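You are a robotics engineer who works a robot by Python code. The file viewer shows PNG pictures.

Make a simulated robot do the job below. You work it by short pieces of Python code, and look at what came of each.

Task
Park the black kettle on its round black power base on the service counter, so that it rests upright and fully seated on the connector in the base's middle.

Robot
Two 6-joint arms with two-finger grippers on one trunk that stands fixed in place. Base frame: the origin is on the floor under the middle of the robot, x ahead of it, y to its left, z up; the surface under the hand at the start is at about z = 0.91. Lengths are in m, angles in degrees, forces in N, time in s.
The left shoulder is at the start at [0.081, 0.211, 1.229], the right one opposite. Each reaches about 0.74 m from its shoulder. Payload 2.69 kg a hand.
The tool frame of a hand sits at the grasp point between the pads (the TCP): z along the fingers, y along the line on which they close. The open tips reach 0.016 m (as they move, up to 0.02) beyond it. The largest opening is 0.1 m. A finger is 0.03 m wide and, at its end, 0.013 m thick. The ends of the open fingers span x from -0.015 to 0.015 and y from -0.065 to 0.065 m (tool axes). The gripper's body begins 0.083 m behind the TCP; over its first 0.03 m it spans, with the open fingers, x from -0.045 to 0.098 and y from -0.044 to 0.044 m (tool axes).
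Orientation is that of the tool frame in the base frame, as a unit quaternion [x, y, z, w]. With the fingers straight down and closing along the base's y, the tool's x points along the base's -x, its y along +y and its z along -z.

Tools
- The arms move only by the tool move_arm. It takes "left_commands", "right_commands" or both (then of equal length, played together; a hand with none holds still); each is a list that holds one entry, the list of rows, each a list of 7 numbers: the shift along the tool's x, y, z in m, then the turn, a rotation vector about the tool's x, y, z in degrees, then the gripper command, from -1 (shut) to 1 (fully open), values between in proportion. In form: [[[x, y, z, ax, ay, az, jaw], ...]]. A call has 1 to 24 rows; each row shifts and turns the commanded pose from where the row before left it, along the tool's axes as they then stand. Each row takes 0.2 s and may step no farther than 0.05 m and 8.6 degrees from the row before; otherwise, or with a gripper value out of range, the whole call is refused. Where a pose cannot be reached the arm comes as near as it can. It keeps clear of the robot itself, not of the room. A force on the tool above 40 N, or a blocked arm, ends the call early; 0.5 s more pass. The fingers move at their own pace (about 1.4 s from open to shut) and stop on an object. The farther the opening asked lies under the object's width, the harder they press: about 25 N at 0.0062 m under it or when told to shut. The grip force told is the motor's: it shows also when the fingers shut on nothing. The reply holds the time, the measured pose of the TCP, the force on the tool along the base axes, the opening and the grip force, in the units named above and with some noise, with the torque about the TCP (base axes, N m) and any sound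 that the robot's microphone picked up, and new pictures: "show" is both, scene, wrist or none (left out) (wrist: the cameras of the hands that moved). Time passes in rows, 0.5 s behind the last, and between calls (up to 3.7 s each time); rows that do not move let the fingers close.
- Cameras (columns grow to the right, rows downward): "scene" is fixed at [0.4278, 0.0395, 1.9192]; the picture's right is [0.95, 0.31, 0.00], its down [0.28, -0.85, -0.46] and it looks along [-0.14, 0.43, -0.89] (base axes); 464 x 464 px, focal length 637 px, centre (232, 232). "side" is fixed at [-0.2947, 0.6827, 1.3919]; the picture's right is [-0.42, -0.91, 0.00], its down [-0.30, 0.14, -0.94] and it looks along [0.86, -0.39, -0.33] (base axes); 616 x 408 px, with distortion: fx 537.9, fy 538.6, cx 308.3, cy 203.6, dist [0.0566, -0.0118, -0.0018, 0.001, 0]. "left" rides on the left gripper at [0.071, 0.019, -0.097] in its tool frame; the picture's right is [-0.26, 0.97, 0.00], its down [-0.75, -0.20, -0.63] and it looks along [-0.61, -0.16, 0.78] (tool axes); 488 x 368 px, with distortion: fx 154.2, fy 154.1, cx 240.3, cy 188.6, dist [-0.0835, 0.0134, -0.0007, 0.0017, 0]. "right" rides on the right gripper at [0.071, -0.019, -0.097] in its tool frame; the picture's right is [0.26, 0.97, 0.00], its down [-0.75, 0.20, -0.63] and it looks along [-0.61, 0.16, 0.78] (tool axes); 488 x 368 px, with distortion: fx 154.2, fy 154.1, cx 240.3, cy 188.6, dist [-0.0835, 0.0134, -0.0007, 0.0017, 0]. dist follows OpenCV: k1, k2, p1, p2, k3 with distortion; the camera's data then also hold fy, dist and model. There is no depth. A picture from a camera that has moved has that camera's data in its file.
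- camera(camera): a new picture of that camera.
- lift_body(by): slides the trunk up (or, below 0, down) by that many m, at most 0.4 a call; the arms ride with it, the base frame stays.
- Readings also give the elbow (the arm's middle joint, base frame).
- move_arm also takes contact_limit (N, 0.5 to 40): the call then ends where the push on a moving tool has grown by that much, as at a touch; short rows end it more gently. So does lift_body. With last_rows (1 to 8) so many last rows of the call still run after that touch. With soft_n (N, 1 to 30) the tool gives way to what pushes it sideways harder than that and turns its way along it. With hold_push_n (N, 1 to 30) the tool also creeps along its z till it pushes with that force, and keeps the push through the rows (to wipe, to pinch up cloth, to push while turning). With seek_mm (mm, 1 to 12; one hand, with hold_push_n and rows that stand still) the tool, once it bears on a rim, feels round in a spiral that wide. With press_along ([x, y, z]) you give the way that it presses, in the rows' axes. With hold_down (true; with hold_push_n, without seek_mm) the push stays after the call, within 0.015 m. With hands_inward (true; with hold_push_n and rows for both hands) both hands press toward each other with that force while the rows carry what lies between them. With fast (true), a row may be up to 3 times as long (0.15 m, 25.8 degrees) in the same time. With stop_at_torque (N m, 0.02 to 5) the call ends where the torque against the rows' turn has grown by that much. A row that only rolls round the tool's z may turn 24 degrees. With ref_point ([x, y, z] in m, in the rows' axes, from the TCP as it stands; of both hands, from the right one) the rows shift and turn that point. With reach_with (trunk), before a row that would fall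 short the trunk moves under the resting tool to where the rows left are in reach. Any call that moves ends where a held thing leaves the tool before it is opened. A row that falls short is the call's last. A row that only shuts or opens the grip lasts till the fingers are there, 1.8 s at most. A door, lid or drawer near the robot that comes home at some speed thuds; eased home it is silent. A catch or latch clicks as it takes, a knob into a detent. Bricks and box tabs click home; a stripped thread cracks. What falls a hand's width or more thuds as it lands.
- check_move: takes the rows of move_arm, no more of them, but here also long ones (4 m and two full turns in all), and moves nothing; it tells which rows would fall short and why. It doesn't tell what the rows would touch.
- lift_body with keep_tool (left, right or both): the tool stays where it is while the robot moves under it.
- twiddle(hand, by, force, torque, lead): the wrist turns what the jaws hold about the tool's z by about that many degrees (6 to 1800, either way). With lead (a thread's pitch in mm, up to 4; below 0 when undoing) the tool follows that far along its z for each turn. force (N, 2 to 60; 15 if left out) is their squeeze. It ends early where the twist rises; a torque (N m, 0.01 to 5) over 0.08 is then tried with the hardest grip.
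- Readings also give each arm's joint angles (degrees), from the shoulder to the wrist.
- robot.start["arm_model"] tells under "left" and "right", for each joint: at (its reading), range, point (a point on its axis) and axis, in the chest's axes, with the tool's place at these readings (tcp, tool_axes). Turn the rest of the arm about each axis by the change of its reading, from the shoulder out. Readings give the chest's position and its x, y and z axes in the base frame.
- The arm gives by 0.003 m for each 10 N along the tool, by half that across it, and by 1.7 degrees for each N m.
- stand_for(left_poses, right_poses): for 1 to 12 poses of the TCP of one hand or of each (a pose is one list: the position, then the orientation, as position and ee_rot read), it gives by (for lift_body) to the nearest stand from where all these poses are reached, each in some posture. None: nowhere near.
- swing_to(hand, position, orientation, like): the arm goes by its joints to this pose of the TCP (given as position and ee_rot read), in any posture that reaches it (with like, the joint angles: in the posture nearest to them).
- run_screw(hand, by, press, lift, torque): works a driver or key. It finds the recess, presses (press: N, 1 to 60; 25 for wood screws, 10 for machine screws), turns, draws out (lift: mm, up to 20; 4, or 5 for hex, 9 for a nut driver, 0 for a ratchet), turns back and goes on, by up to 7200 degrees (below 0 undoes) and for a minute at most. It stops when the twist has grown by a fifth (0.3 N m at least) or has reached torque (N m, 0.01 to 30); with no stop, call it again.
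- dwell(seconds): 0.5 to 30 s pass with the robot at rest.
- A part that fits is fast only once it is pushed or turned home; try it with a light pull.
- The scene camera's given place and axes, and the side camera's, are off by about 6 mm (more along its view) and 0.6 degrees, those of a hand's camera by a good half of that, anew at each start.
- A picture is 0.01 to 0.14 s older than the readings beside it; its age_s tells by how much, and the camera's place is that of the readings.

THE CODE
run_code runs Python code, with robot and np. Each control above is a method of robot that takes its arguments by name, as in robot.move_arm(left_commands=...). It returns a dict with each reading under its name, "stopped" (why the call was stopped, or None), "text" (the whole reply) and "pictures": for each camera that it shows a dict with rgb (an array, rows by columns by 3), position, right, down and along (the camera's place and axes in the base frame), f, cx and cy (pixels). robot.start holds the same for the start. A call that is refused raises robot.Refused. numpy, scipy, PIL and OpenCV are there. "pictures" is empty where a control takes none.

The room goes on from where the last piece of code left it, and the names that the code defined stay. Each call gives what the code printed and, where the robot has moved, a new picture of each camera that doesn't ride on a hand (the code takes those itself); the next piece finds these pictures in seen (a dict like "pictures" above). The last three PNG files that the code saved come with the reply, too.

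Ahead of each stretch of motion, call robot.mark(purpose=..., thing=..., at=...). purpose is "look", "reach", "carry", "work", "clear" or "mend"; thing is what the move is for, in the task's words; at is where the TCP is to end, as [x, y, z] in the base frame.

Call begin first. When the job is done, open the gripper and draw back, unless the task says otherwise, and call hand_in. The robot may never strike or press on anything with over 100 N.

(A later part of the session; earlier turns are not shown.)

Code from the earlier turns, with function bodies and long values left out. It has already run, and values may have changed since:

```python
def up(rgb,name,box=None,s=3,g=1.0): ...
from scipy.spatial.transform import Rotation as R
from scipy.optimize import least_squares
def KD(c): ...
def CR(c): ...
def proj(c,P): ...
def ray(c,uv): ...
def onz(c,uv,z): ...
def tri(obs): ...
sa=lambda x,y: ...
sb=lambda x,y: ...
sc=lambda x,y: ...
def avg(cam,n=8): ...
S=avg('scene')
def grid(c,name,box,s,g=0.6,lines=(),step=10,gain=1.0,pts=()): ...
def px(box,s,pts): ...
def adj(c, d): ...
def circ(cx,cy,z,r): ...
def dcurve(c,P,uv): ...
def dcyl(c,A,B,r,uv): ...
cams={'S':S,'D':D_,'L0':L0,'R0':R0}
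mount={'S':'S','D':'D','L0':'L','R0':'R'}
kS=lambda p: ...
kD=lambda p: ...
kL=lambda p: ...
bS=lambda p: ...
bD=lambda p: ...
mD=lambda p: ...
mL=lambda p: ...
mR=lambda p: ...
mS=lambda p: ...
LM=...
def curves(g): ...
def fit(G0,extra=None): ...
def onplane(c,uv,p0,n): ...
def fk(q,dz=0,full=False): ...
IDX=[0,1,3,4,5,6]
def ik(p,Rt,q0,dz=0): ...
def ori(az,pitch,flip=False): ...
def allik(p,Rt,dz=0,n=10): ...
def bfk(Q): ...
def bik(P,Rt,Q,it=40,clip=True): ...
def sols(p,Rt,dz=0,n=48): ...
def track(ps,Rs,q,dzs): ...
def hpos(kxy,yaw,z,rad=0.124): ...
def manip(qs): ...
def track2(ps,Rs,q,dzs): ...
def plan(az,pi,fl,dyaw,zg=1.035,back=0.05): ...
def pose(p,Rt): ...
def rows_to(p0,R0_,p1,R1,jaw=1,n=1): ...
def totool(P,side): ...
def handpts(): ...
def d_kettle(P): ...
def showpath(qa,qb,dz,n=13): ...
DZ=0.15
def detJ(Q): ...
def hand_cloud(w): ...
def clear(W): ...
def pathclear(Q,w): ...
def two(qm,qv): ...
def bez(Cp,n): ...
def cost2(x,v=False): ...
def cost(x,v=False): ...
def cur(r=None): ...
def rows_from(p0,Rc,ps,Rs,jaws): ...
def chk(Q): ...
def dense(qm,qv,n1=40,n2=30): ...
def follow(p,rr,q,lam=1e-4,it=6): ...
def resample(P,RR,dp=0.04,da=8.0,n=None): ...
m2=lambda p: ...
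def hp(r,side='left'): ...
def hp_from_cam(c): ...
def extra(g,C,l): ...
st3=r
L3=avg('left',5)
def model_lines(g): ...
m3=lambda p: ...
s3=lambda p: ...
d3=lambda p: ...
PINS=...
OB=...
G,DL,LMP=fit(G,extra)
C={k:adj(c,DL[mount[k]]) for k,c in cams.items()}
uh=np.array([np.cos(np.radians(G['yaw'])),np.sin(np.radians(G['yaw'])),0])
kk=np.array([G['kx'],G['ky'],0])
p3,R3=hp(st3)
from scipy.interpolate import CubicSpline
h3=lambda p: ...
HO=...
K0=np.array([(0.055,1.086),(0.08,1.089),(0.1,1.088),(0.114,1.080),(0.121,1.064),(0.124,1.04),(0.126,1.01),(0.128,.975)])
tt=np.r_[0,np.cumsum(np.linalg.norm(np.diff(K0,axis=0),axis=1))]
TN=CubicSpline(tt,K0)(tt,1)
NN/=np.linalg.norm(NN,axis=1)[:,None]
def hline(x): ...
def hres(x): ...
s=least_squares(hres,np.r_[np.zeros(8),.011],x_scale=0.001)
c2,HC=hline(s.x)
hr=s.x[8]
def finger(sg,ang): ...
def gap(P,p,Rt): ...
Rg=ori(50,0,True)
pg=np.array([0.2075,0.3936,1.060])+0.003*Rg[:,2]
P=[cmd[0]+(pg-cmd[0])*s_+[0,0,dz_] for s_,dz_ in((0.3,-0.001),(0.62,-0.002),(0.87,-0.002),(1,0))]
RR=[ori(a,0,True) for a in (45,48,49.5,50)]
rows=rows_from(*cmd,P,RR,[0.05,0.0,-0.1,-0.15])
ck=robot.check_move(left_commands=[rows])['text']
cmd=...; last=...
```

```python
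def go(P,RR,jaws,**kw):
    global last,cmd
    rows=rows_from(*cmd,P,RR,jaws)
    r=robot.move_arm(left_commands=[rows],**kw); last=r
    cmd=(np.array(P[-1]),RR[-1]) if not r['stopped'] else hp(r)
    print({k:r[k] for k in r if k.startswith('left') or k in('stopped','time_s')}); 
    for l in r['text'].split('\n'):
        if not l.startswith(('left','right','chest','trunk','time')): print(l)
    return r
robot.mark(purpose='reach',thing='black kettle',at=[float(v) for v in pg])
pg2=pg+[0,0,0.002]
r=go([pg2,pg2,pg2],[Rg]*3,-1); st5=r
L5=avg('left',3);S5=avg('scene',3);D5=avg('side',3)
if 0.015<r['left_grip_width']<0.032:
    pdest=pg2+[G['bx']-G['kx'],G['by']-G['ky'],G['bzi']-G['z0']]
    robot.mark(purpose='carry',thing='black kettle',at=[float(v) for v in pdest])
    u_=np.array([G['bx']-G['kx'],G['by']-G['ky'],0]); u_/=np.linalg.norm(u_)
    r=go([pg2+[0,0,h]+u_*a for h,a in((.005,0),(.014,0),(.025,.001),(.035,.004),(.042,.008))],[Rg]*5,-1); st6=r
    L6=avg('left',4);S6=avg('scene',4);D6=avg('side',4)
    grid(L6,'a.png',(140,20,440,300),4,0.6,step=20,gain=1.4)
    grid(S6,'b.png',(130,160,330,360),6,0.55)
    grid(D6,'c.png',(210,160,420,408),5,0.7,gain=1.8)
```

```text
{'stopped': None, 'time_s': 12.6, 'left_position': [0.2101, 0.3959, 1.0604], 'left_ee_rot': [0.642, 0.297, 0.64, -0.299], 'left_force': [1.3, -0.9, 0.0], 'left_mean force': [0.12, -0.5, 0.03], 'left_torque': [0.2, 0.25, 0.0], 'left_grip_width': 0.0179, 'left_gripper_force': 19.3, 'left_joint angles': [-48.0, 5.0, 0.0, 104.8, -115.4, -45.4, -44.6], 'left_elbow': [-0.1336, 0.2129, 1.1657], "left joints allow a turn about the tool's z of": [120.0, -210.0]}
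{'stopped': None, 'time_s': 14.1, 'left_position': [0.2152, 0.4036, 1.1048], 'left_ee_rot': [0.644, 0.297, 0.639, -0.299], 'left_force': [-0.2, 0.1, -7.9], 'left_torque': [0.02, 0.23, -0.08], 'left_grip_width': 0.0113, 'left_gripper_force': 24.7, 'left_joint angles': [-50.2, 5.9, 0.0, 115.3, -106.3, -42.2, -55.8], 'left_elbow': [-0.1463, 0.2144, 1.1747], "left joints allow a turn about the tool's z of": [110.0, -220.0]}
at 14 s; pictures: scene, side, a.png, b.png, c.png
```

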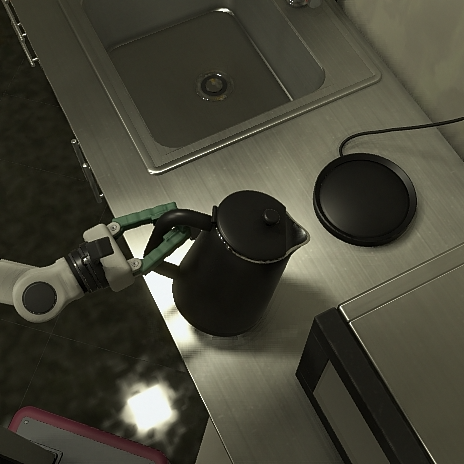

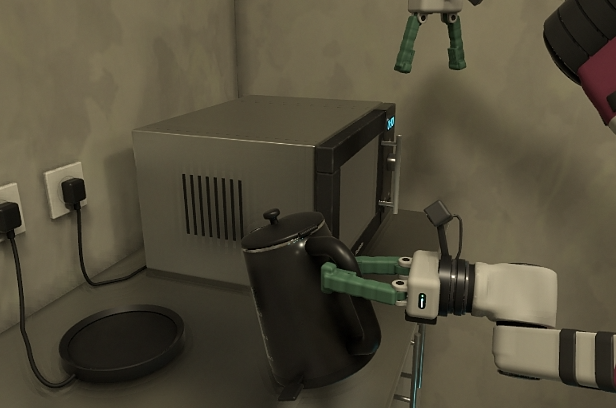

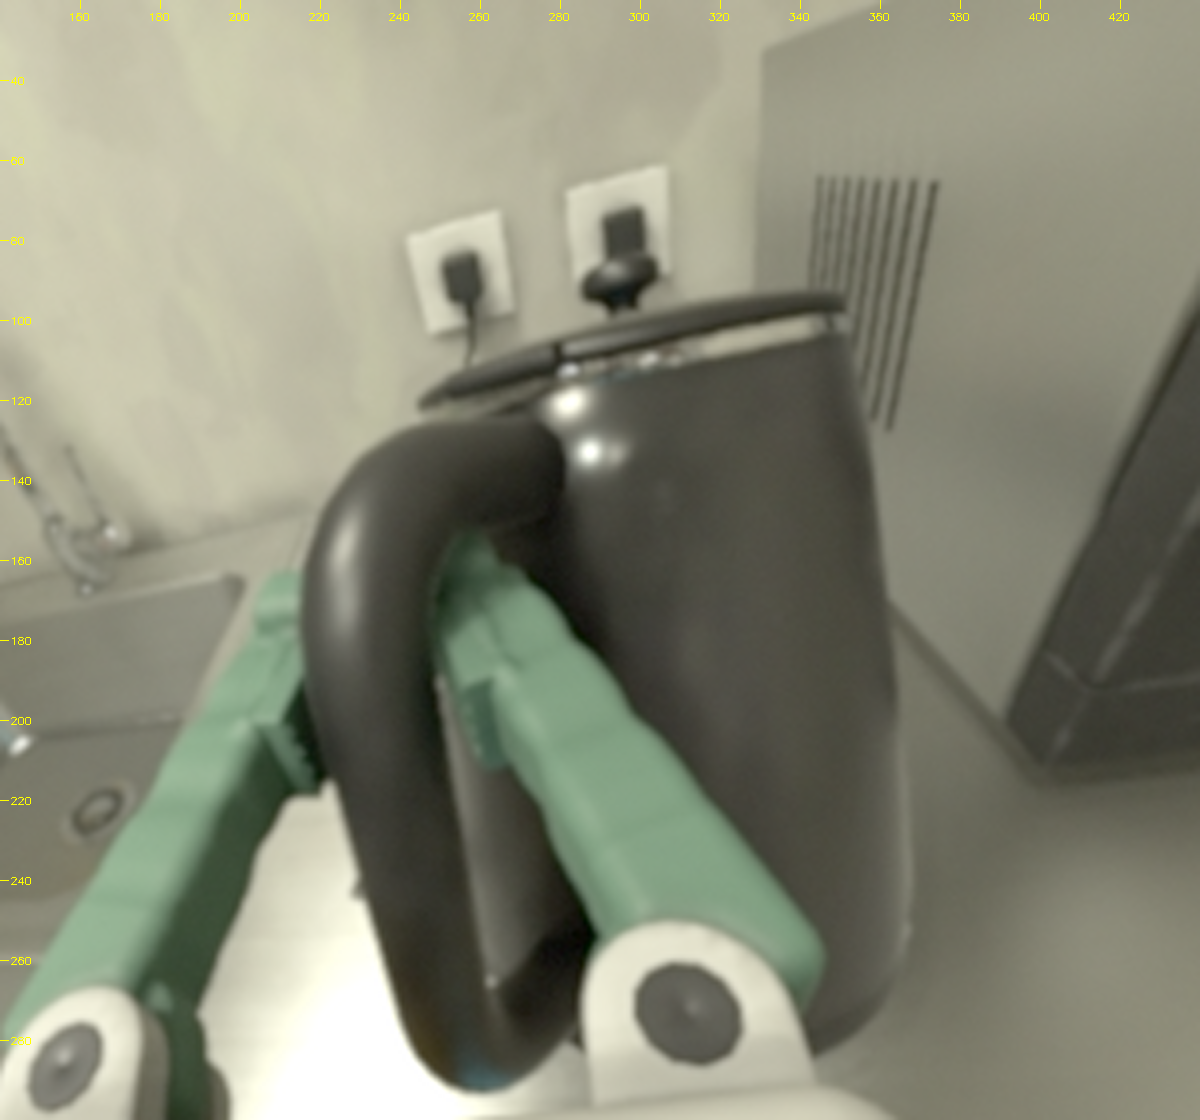

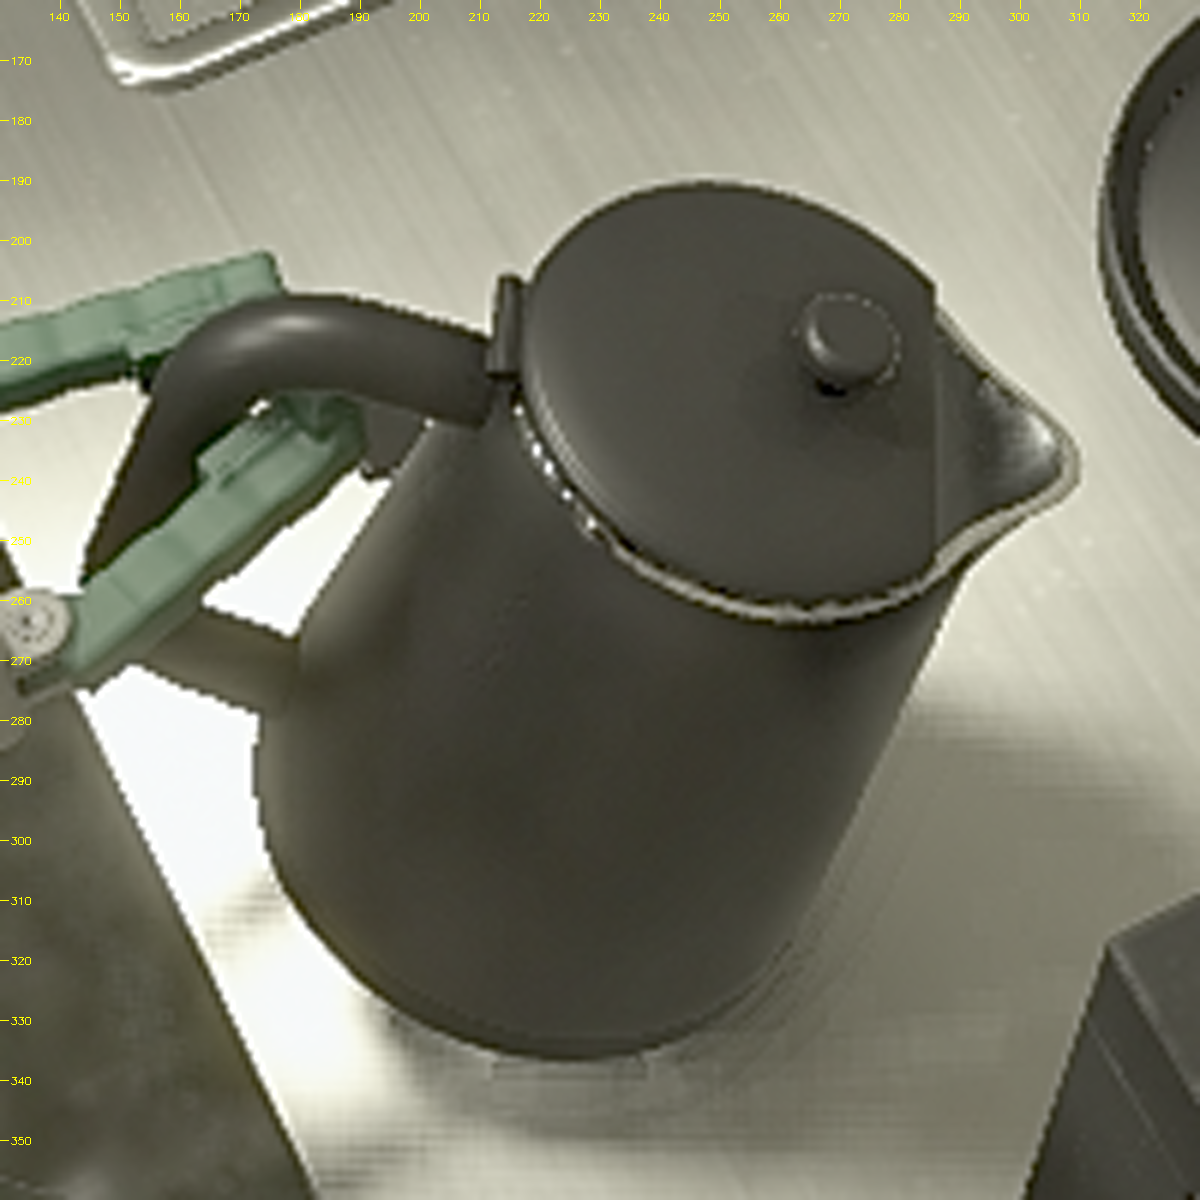

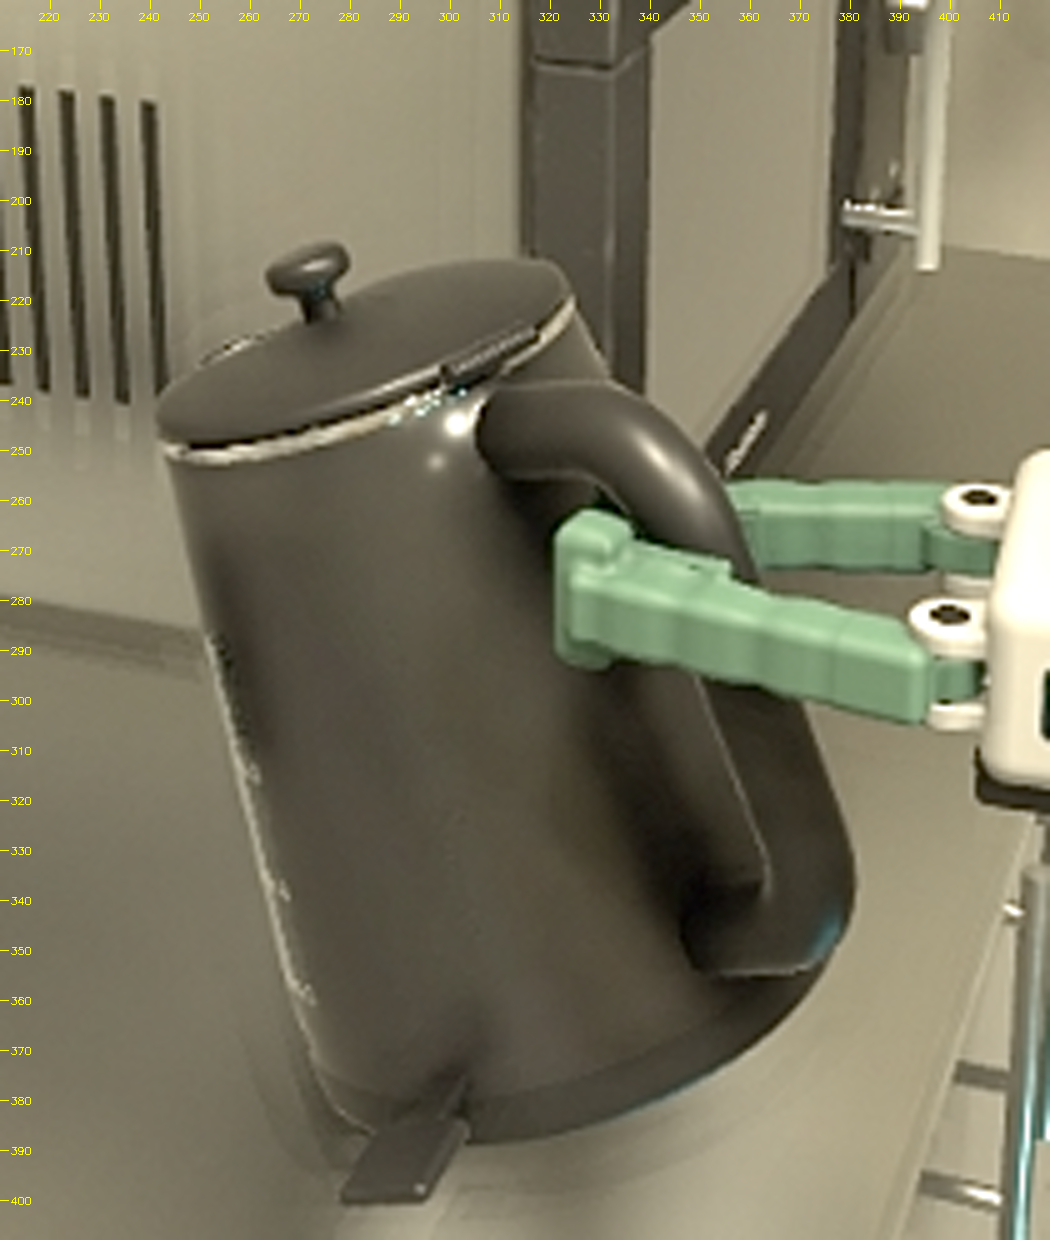

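```python
def kc(r,z): return circ(0,0,z,r)
z0=G['z0']
KM=dict(top=kc(G['rt'],G['zt']-z0),lid=kc(G['rl'],G['zl']-z0),bulge=kc(G['rb'],G['zb']-z0),foot=kc(G['rf'],0))
Ry=R.from_euler('z',G['yaw']-180,degrees=True).as_matrix(); k0=np.array([G['kx'],G['ky'],z0])
KM['handle']=(HC-k0)@Ry; KP={'knob':(LMP['knob']-k0)@Ry,'lever':(LMP['lever']-k0)@Ry}
def kfit(obs,x0,prior=None):
    def un(x): return x[:3],R.from_rotvec(x[3:]).as_matrix()@Ry
    def res(x,v=False):
        t,Rk=un(x); o=[]
        for c,n,uv,s in obs:
            if n=='handle':
                P=KM[n]@Rk.T+t; d=ray(c,uv); V=P-c['position']; dd=np.linalg.norm(np.cross(V[None],d[:,None]),axis=2)
                e=(dd.min(1)-hr)*c['f']/np.linalg.norm(V[dd.argmin(1)],axis=1)
            elif n in KP: e=proj(c,Rk@KP[n]+t)[0]-uv[0]
            else: e=dcurve(c,KM[n]@Rk.T+t,uv)
            if v: print(n,e.round(1))
            o.append(e/s)
        return np.concatenate(o)
    s=least_squares(res,x0,x_scale=[.001]*3+[.01]*3,loss='soft_l1'); res(s.x,True); t,Rk=un(s.x); a=Rk[:,2]
    F=KM['foot']@Rk.T+t
    print('bottom centre',t,'tilt',np.degrees(np.arccos(a[2])).round(1),'toward',np.degrees(np.arctan2(a[1],a[0])).round(0),'yaw',np.degrees(np.arctan2(Rk[1,0],Rk[0,0])).round(1),'lowest',F[F[:,2].argmin()],'lever',Rk@KP['lever']+t)
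    return s.x,t,Rk
def klines(t,Rk): return [(KM[n]@Rk.T+t,(0,255,0)) for n in('top','foot')]+[(KM['handle'][::4]@Rk.T+t,(255,0,0))]
CS=adj(S6,DL['S']);CD=adj(D6,DL['D']);CL=adj(L6,DL['L'])
s6=lambda p:px((130,160),6,p); d6=lambda p:px((210,160),5,p); l6=lambda p:px((140,20),4,p)
obs=[(CS,'top',s6([(513,410),(548,490),(610,552),(700,605),(800,625),(880,613)]),.7),(CS,'lid',s6([(535,270),(600,207),(710,180),(830,208),(935,285)]),.8),
(CS,'bulge',s6([(253,770),(270,880),(340,970),(440,1035),(570,1060),(690,1033),(770,970)]),.7),(CS,'knob',s6((848,333)),1.),
(CS,'handle',s6([(470,332),(380,302),(290,294),(210,322),(158,385),(100,520),(440,420),(350,392)]),1),
(CD,'top',d6([(163,455),(220,468),(320,450),(545,335),(577,305)]),.7),(CD,'foot',d6([(500,1143),(600,1120),(700,1078),(790,1012)]),.7),(CD,'knob',d6((305,258)),1.),(CD,'lever',d6((402,1165)),1.5),
(CD,'handle',d6([(600,380),(680,425),(735,500),(810,720),(845,830),(705,690),(750,805),(560,478)]),1)]
x6,t6,Rk6=kfit(obs,np.r_[.31,.38,.94,-.25,.2,0])
grid(CS,'a.png',(130,160,330,360),5,0.55,klines(t6,Rk6)); grid(CD,'b.png',(210,160,420,408),4,0.7,klines(t6,Rk6),gain=1.8); grid(CL,'c.png',(140,20,440,300),3,0.6,klines(t6,Rk6),step=20,gain=1.4)
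print(st6['text']); print(G['z0'])
```

```text
top [-0.4  0.1 -0.2  0.3  0.5  0.5]
lid [1.1 0.4 0.4 0.3 0.1]
bulge [-0.3  1.3  0.7  0.4 -0.3 -0.6 -0.3]
knob [ 0.7 -0. ]
handle [ 0.   0.1 -0.1 -0.3 -0.4 -0.8 -0.1  0.1]
top [ 0.3  0.6  0.5 -1.8  0.3]
foot [-0.4 -0.7 -0.5 -0.5]
knob [-0.3 -0.3]
lever [ 1.1 -0.6]
handle [-0.4  0.3  1.1 -0.4 -1.1 -0.2 -0.2  1.6]
bottom centre [0.2878 0.3861 0.933 ] tilt 19.3 toward 46.0 yaw 12.5 lowest [0.3392 0.4393 0.9072] lever [0.2137 0.4712 0.9507]
time_s: 14.1
left_position: [0.2152, 0.4036, 1.1048]
left_ee_rot: [0.644, 0.297, 0.639, -0.299]
left_force: [-0.2, 0.1, -7.9]
left_torque: [0.02, 0.23, -0.08]
left_grip_width: 0.0113
left_gripper_force: 24.7
left_joint angles: [-50.2, 5.9, 0.0, 115.3, -106.3, -42.2, -55.8]
left_elbow: [-0.1463, 0.2144, 1.1747]
right_position: [0.526, 0.0569, 1.3138]
right_ee_rot: [0.0, 1.0, 0.0, -0.002]
right_force: [0.2, 0.8, -0.3]
right_torque: [0.02, -0.01, 0.02]
right_grip_width: 0.0999
right_gripper_force: 0.1
right_joint angles: [101.2, -1.6, 0.0, 20.4, -158.1, 113.9, -151.2]
right_elbow: [0.3498, -0.0931, 1.4462]
left joints allow a turn about the tool's z of: [110.0, -220.0]
trunk travel left (down, up): [-0.934, 0.006]
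chest position: [0.0012, 0.0012, 1.3757]
chest axes: [[1.0, 0.0, -0.0008], [0.0, 1.0, -0.001], [0.0008, 0.001, 1.0]]
0.9088281015425511
at 14 s; pictures: a.png, b.png, c.png
```

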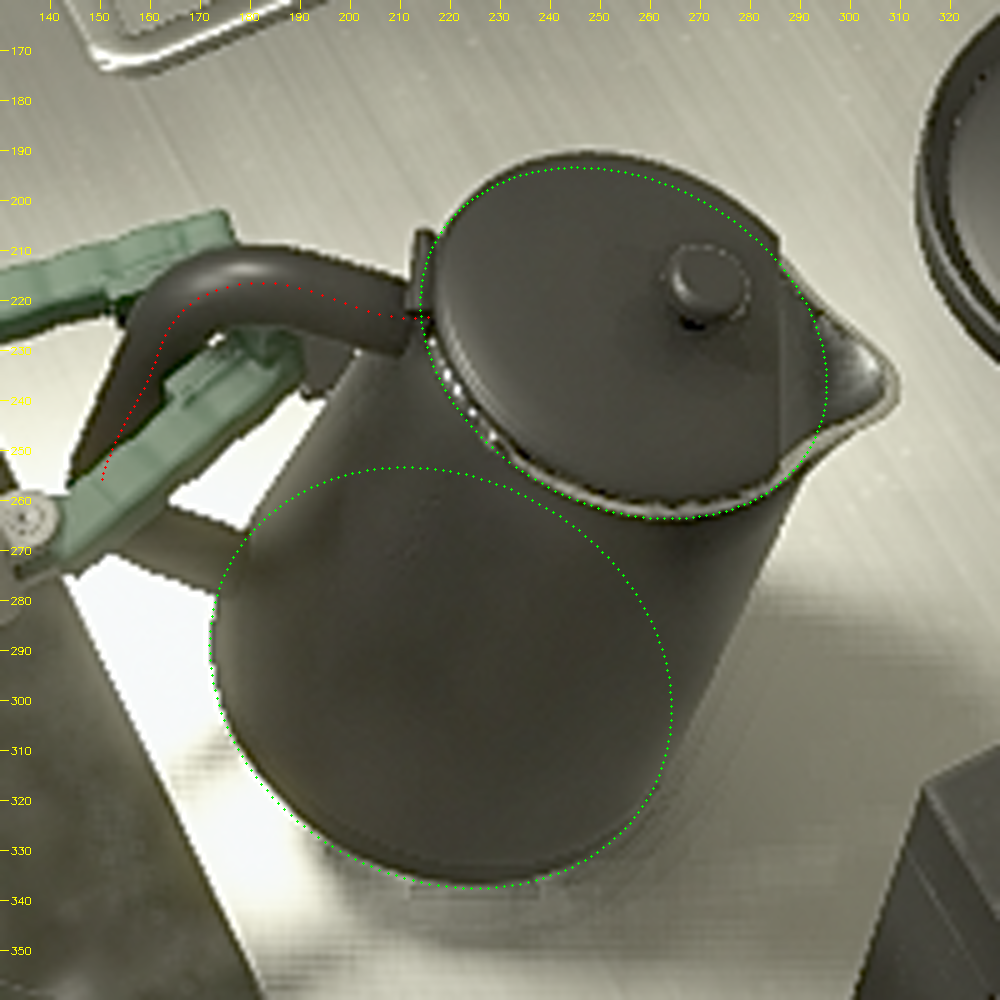

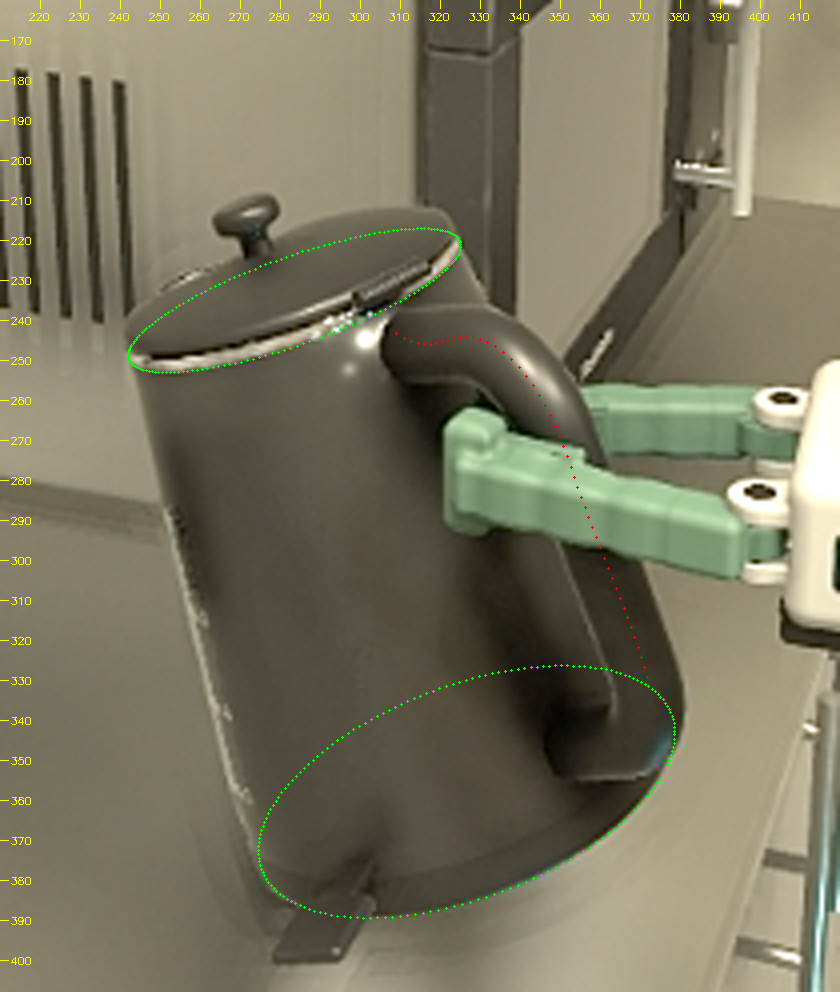

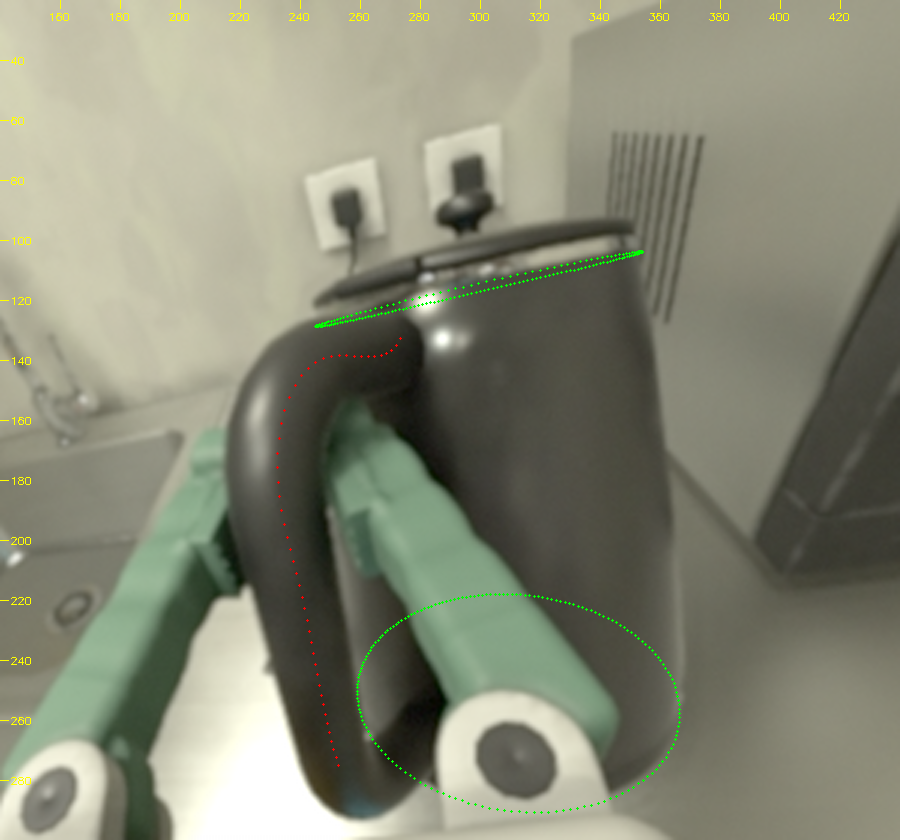

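```python
rs=[robot.dwell(seconds=1.0) for i in range(2)]
for r in rs: print({k:r[k] for k in r if k.startswith('left') and 'joint' not in k})
last=rs[-1]
D6b=avg('side',3); print(np.abs(D6b['rgb']-D6['rgb'])[200:400,230:390].mean(),np.abs(D6b['rgb']-D6['rgb'])[20:120,30:200].mean())
Fm=np.mean([r.get('left_mean force',r['left_force']) for r in rs],0); Tm=np.mean([r['left_torque'] for r in rs],0); p6=np.array(last['left_position'])
Ft=KM['foot']@Rk6.T+t6; pc=Ft[Ft[:,2].argmin()]
for c_ in (0,0.006,0.012):
  for h_ in (0.05,0.07,0.09):
    com=t6+Rk6@[-c_,0,h_]
    # T = (com-p)x(-W z) + (pc-p)x(fx,fy,F),  F-W=Fz
    a=np.cross(com-p6,[0,0,-1.])+np.cross(pc-p6,[0,0,1.]); b=np.cross(pc-p6,Fm)
    print(c_,h_,'W from x,y:',((Tm-b)[:2]/a[:2]).round(1),'Tz resid',(Tm-b)[2].round(3))
grid(S,'a.png',(262,225,310,290),16,0.5,gain=2.5)
```

```text
{'left_position': [0.2149, 0.4033, 1.1048], 'left_ee_rot': [0.644, 0.297, 0.639, -0.298], 'left_force': [0.3, 0.4, -5.4], 'left_mean force': [0.08, -0.03, -6.06], 'left_torque': [0.03, 0.17, -0.03], 'left_grip_width': 0.0113, 'left_gripper_force': 24.9, 'left_elbow': [-0.1463, 0.2144, 1.1747]}
{'left_position': [0.2149, 0.4032, 1.1048], 'left_ee_rot': [0.643, 0.296, 0.641, -0.297], 'left_force': [0.9, -0.7, -5.6], 'left_mean force': [0.24, -0.6, -5.76], 'left_torque': [0.03, 0.17, -0.08], 'left_grip_width': 0.0113, 'left_gripper_force': 24.7, 'left_elbow': [-0.1463, 0.2144, 1.1747]}
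1.487659722222222 0.47409640522875796
0 0.05 W from x,y: [ 7.4 13.3] Tz resid -0.01
0 0.07 W from x,y: [ 8.4 15. ] Tz resid -0.01
0 0.09 W from x,y: [ 9.6 17.2] Tz resid -0.01
0.006 0.05 W from x,y: [ 7.2 11.7] Tz resid -0.01
0.006 0.07 W from x,y: [ 8.1 13. ] Tz resid -0.01
0.006 0.09 W from x,y: [ 9.3 14.6] Tz resid -0.01
0.012 0.05 W from x,y: [ 7.  10.4] Tz resid -0.01
0.012 0.07 W from x,y: [ 7.8 11.4] Tz resid -0.01
0.012 0.09 W from x,y: [ 8.9 12.6] Tz resid -0.01
at 16 s; pictures: scene, side, a.png
```

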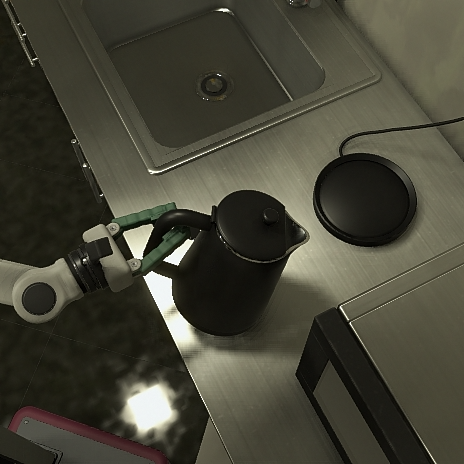

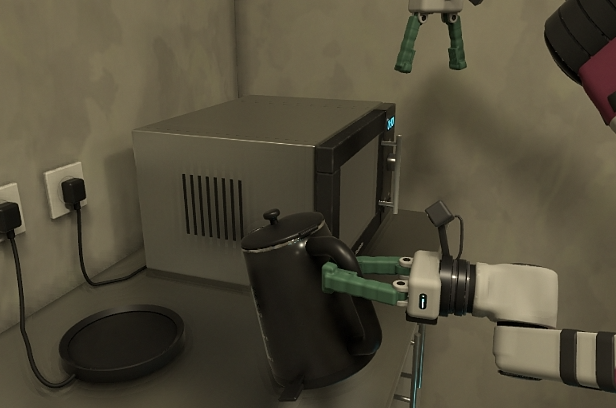

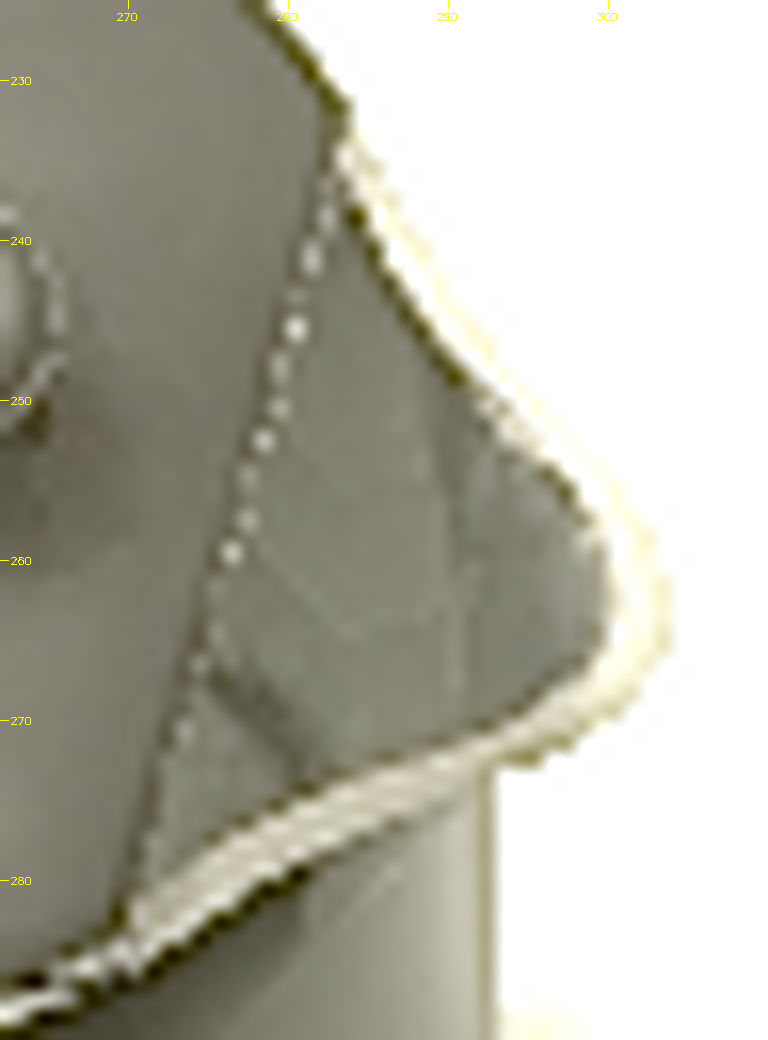

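```python
p6,R6=hp(last)
Hw=KM['handle']@Rk6.T+t6; Ht=(Hw-p6)@R6
for xx in (0.011,0,-0.011):
    i=np.abs(Ht[:,0]-xx)[60:].argmin()+60; print(xx,Ht[i],KM['handle'][i])
ip=np.abs(Ht[:,0]-0.008)[60:].argmin()+60; piv_tool=Ht[ip]; piv_w=Hw[ip]
a6=Rk6[:,2]; tilt6=np.arccos(a6[2]); ax6=np.cross(a6,[0,0,1.]); ax6/=np.linalg.norm(ax6)
pc=Ft[Ft[:,2].argmin()].copy(); print('contact',pc)
Rz=lambda d:R.from_euler('z',d,degrees=True).as_matrix()
def setdown(al,n=10,pitch_share=0.0):
    P=[];RR=[]
    for s_ in np.linspace(0,1,n+1)[1:]:
        sy=min(1,s_/0.85); sy=0.5*sy+0.5*(3*sy**2-2*sy**3); stl=0.3*s_+0.7*(3*s_**2-2*s_**3)
        Rr=Rz(al*sy)@R.from_rotvec(ax6*tilt6*stl).as_matrix(); Rh=Rz(al*sy)@R.from_rotvec(ax6*tilt6*stl*pitch_share).as_matrix()@cmd[1]
        P.append(pc+Rr@(piv_w-pc)-Rh@piv_tool); RR.append(Rh)
    return P,RR,pc+Rr@(t6-pc),Rr@Rk6
def radial(t,Rk,beta=25,dl=0,zg=1.048,deep=0.003):
    psi=np.degrees(np.arctan2(-Rk[1,0],-Rk[0,0]))%360; az=psi-90+dl
    Rr=ori(az,0,True)@Rz(-beta)
    return np.array([t[0],t[1],zg])+0.1228*np.array([np.cos(np.radians(psi)),np.sin(np.radians(psi)),0])+deep*Rr[:,2],Rr,psi
qn=np.array(last['left_joint angles'])[IDX]
for al in (-25,-30,-35,-40):
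    P,RR,tf,Rf=setdown(al,6); pr,Rr,psi=radial(tf,Rf)
    dest=np.array([G['bx'],G['by'],0]); 
    P2=[(P[-1]+pr)/2,pr,pr+[0,0,.045]]; R2=[RR[-1]@R.from_rotvec(R.from_matrix(RR[-1].T@Rr).as_rotvec()/2).as_matrix(),Rr,Rr]
    dy=175-psi
    for s_ in (.33,.66,1):
        c_=tf+(dest-tf)*s_*[1,1,0]; P2.append(c_+Rz(dy*s_)@(pr-tf)+[0,0,.045]); R2.append(Rz(dy*s_)@Rr)
    P2.append(P2[-1]-[0,0,.031]);R2.append(R2[-1]); P2.append(P2[-1]-0.08*R2[-1][:,2]);R2.append(R2[-1])
    qs=track2(np.array(P+P2),RR+R2,qn,DZ)
    print(al,'flat',tf,'psi',round(psi,1),'TCP',P[-1],pr,'x axis',Rr[:,0],'y axis',Rr[:,1])
    print(None if qs is None else qs[[2,5,6,7,8,9,11,13]].round().astype(int).tolist())
    print(robot.check_move(left_commands=[rows_from(*cmd,P+P2,RR+R2,-1)])['text'])
```

```text
0.011 [ 0.0113 -0.0008 -0.0067] [-0.1213 -0.      0.1581]
0 [-0.0001 -0.0021 -0.0124] [-0.1233  0.      0.1455]
-0.011 [-0.0113 -0.0024 -0.0165] [-0.1235  0.      0.1336]
contact [0.3392 0.4393 0.9072]
-25 flat [0.266  0.4111 0.9072] psi 169.1 TCP [0.1544 0.4367 1.0536] [0.1461 0.4374 1.048 ] x axis [-0.4149  0.0803  0.9063] y axis [ 0.8898 -0.1721  0.4226]
[[-58, 25, 106, -119, -45, -24], [-59, 34, 94, -132, -52, -3], [-53, 14, 97, -116, -56, -18], [-42, 0, 100, -99, -69, -32], [-45, -1, 111, -96, -66, -42], [-29, 16, 103, -77, -77, -50], [3, 35, 61, -60, -70, -43], [0, 24, 68, -69, -77, -44]]
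every row is in reach
-30 flat [0.2639 0.4176 0.9072] psi 164.1 TCP [0.1548 0.4528 1.0536] [0.1466 0.4542 1.048 ] x axis [-0.4064  0.1161  0.9063] y axis [ 0.8714 -0.249   0.4226]
[[-58, 30, 105, -120, -46, -20], [-58, 39, 89, -134, -55, 4], [-54, 20, 95, -116, -55, -11], [-44, 5, 99, -97, -65, -29], [-47, 5, 111, -93, -64, -38], [-31, 19, 103, -76, -74, -48], [3, 35, 61, -60, -70, -43], [0, 24, 68, -69, -77, -44]]
every row is in reach
-35 flat [0.2623 0.4243 0.9072] psi 159.1 TCP [0.1567 0.4689 1.0536] [0.1487 0.471  1.048 ] x axis [-0.3947  0.1511  0.9063] y axis [ 0.8464 -0.324   0.4226]
[[-59, 34, 103, -121, -48, -15], [-57, 44, 84, -138, -58, 12], [-54, 27, 92, -118, -55, -5], [-46, 11, 98, -96, -62, -24], [-49, 11, 110, -91, -61, -34], [-33, 22, 103, -74, -71, -44], [3, 35, 61, -60, -70, -43], [0, 24, 68, -69, -77, -44]]
every row is in reach
-40 flat [0.2613 0.431  0.9072] psi 154.1 TCP [0.16   0.4847 1.0536] [0.1521 0.4875 1.048 ] x axis [-0.38    0.1849  0.9063] y axis [ 0.815  -0.3965  0.4226]
[[-59, 38, 100, -122, -49, -10], [-55, 49, 79, -141, -61, 19], [-54, 32, 88, -120, -56, 3], [-47, 16, 97, -96, -60, -19], [-51, 18, 109, -90, -60, -28], [-34, 26, 102, -73, -68, -41], [3, 35, 61, -60, -70, -43], [0, 24, 68, -69, -77, -44]]
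every row is in reach
at 16 s; pictures: scene, side
```

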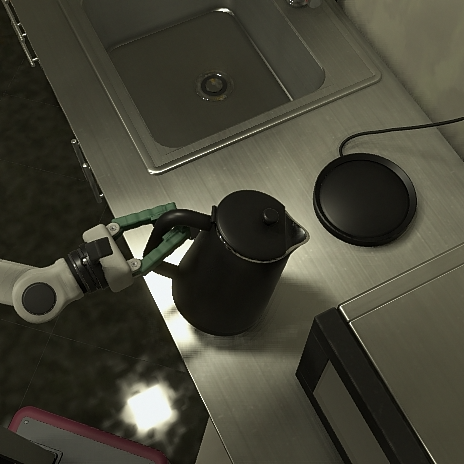

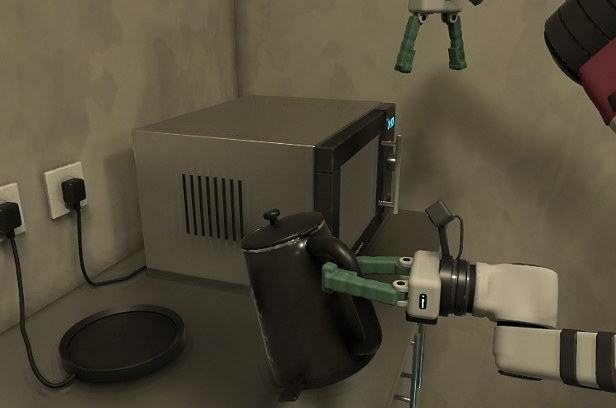

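```python
P,RR,tf,Rf=setdown(-33,12)
P=[p+np.array([0,0,0.002])*(i+1)/12 for i,p in enumerate(P)]
# rows go from the commanded pose; fold in the small offset between command and reading
dcm=cmd[0]-p6; P=[p+dcm*(1-(i+1)/12) for i,p in enumerate(P)]
robot.mark(purpose='mend',thing='black kettle',at=[float(v) for v in P[-1]])
r=go(P,RR,-1); st7=r
L7=avg('left',3);S7=avg('scene',4);D7=avg('side',4)
grid(adj(S7,DL['S']),'a.png',(90,150,290,350),5.5,0.55,klines(tf,Rf)); grid(adj(D7,DL['D']),'b.png',(210,190,440,408),5,0.7,klines(tf,Rf),gain=1.8); grid(adj(L7,DL['L']),'c.png',(140,20,440,300),3,0.6,klines(tf,Rf),step=20,gain=1.4)
```

```text
{'stopped': None, 'time_s': 19.1, 'left_position': [0.1565, 0.4636, 1.0556], 'left_ee_rot': [0.698, 0.101, 0.701, -0.107], 'left_force': [0.1, -2.5, 0.7], 'left_torque': [0.33, -0.19, -0.18], 'left_grip_width': 0.0092, 'left_gripper_force': 24.6, 'left_joint angles': [-57.3, 42.7, 0.0, 86.3, -136.1, -56.8, 8.4], 'left_elbow': [-0.1524, 0.3779, 1.2672], "left joints allow a turn about the tool's z of": [180.0, -160.0]}
at 19 s; pictures: scene, side, a.png, b.png, c.png
```

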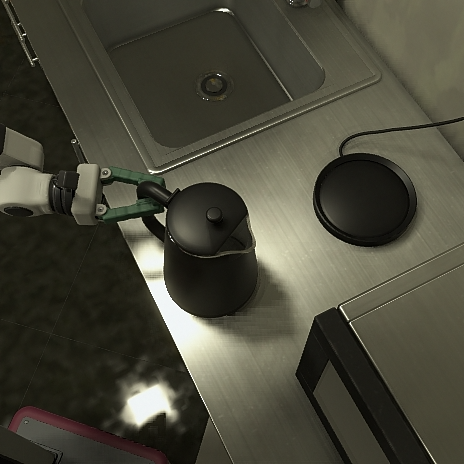

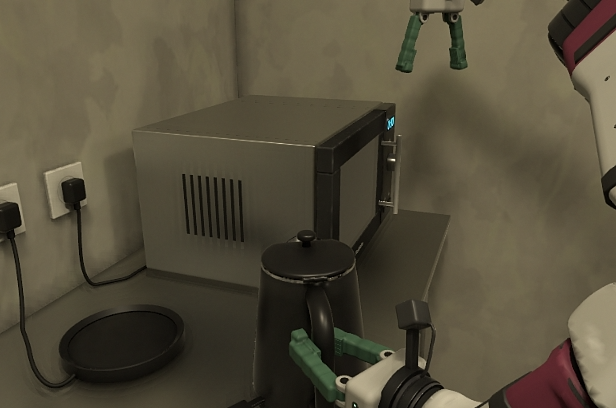

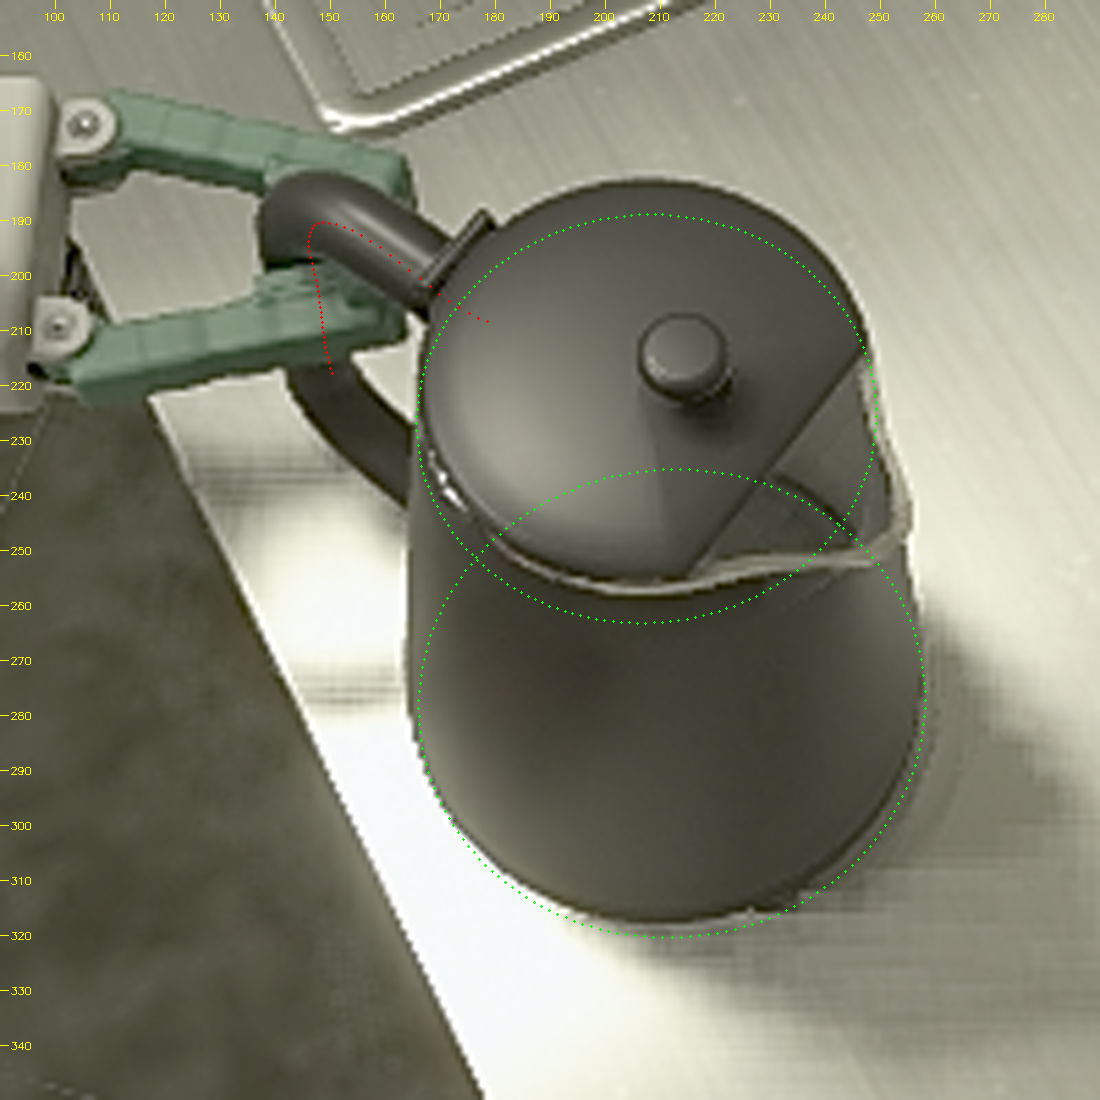

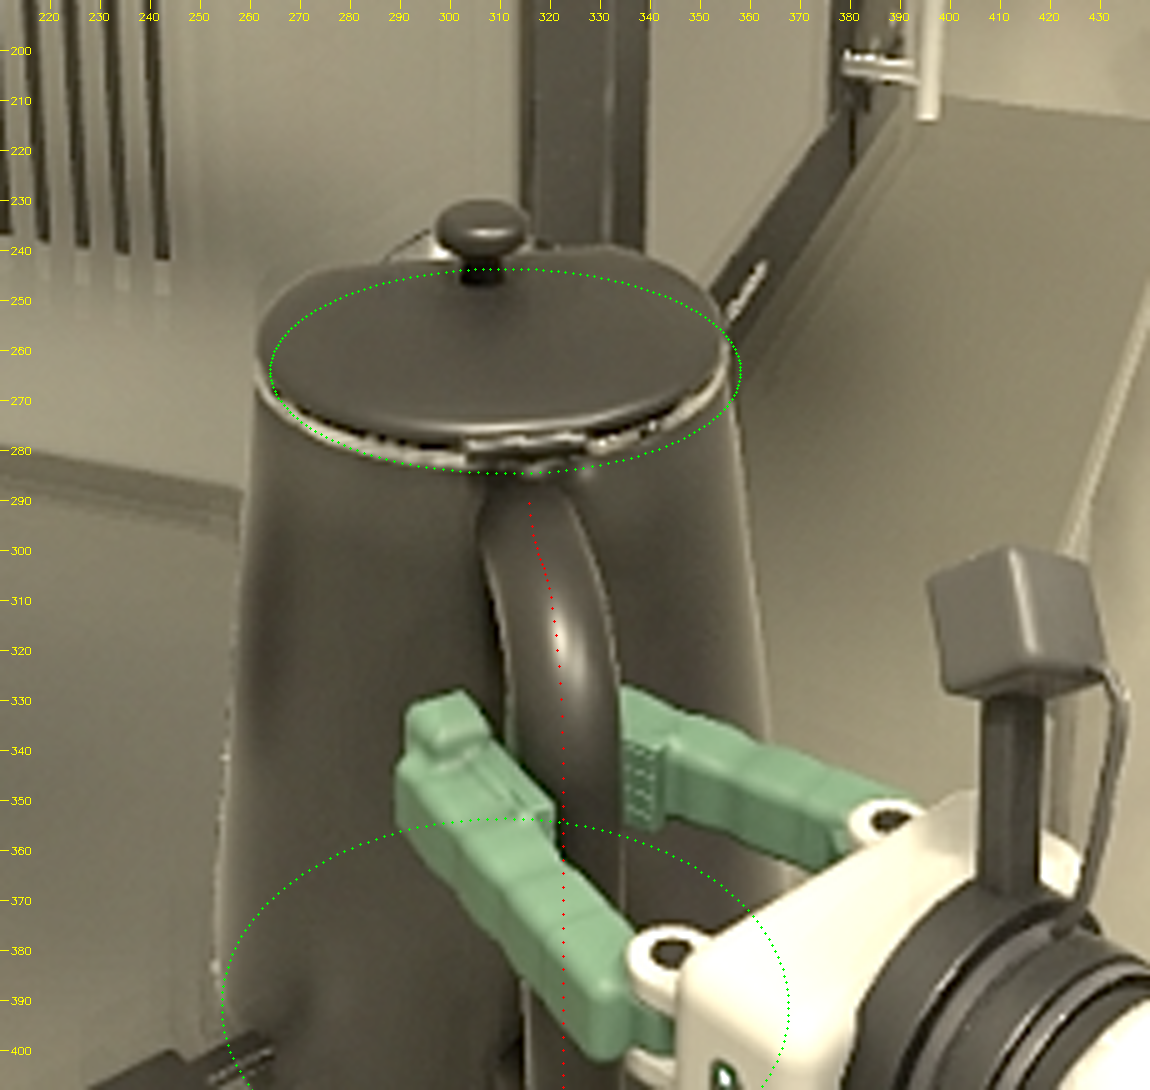

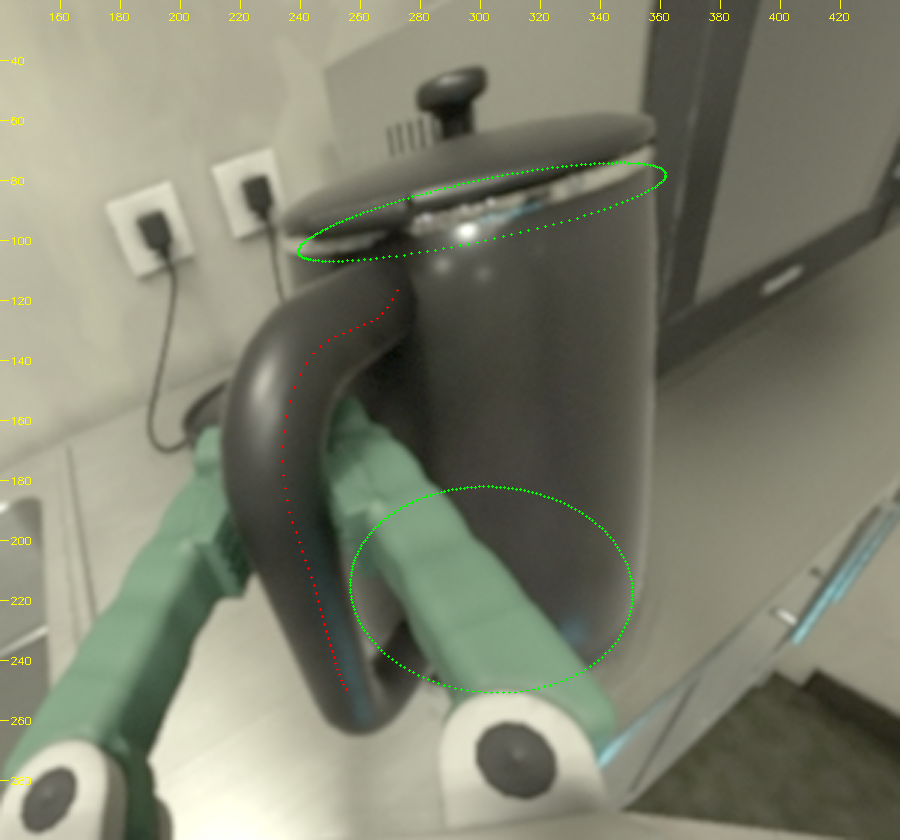

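```python
robot.mark(purpose='mend',thing='black kettle',at=[float(v) for v in cmd[0]])
r=go([cmd[0]]*3,[cmd[1]]*3,[-0.55,-0.3,-0.04]); st8=r
L8=avg('left',4);S8=avg('scene',5);D8=avg('side',5)
grid(S8,'a.png',(90,150,290,350),6,0.55); grid(D8,'b.png',(210,190,440,408),5,0.7,gain=1.8); grid(L8,'c.png',(160,20,400,300),4,0.6,step=20,gain=1.6)
```

```text
{'stopped': None, 'time_s': 21.8, 'left_position': [0.1568, 0.4637, 1.0555], 'left_ee_rot': [0.699, 0.1, 0.7, -0.109], 'left_force': [0.0, -0.1, 1.0], 'left_mean force': [-0.02, -0.3, -0.72], 'left_torque': [0.0, -0.01, 0.02], 'left_grip_width': 0.0475, 'left_gripper_force': 0.1, 'left_joint angles': [-57.4, 42.7, 0.0, 86.5, -135.9, -56.6, 7.9], 'left_elbow': [-0.1523, 0.3769, 1.2672], "left joints allow a turn about the tool's z of": [180.0, -160.0]}
at 22 s; pictures: scene, side, a.png, b.png, c.png
```

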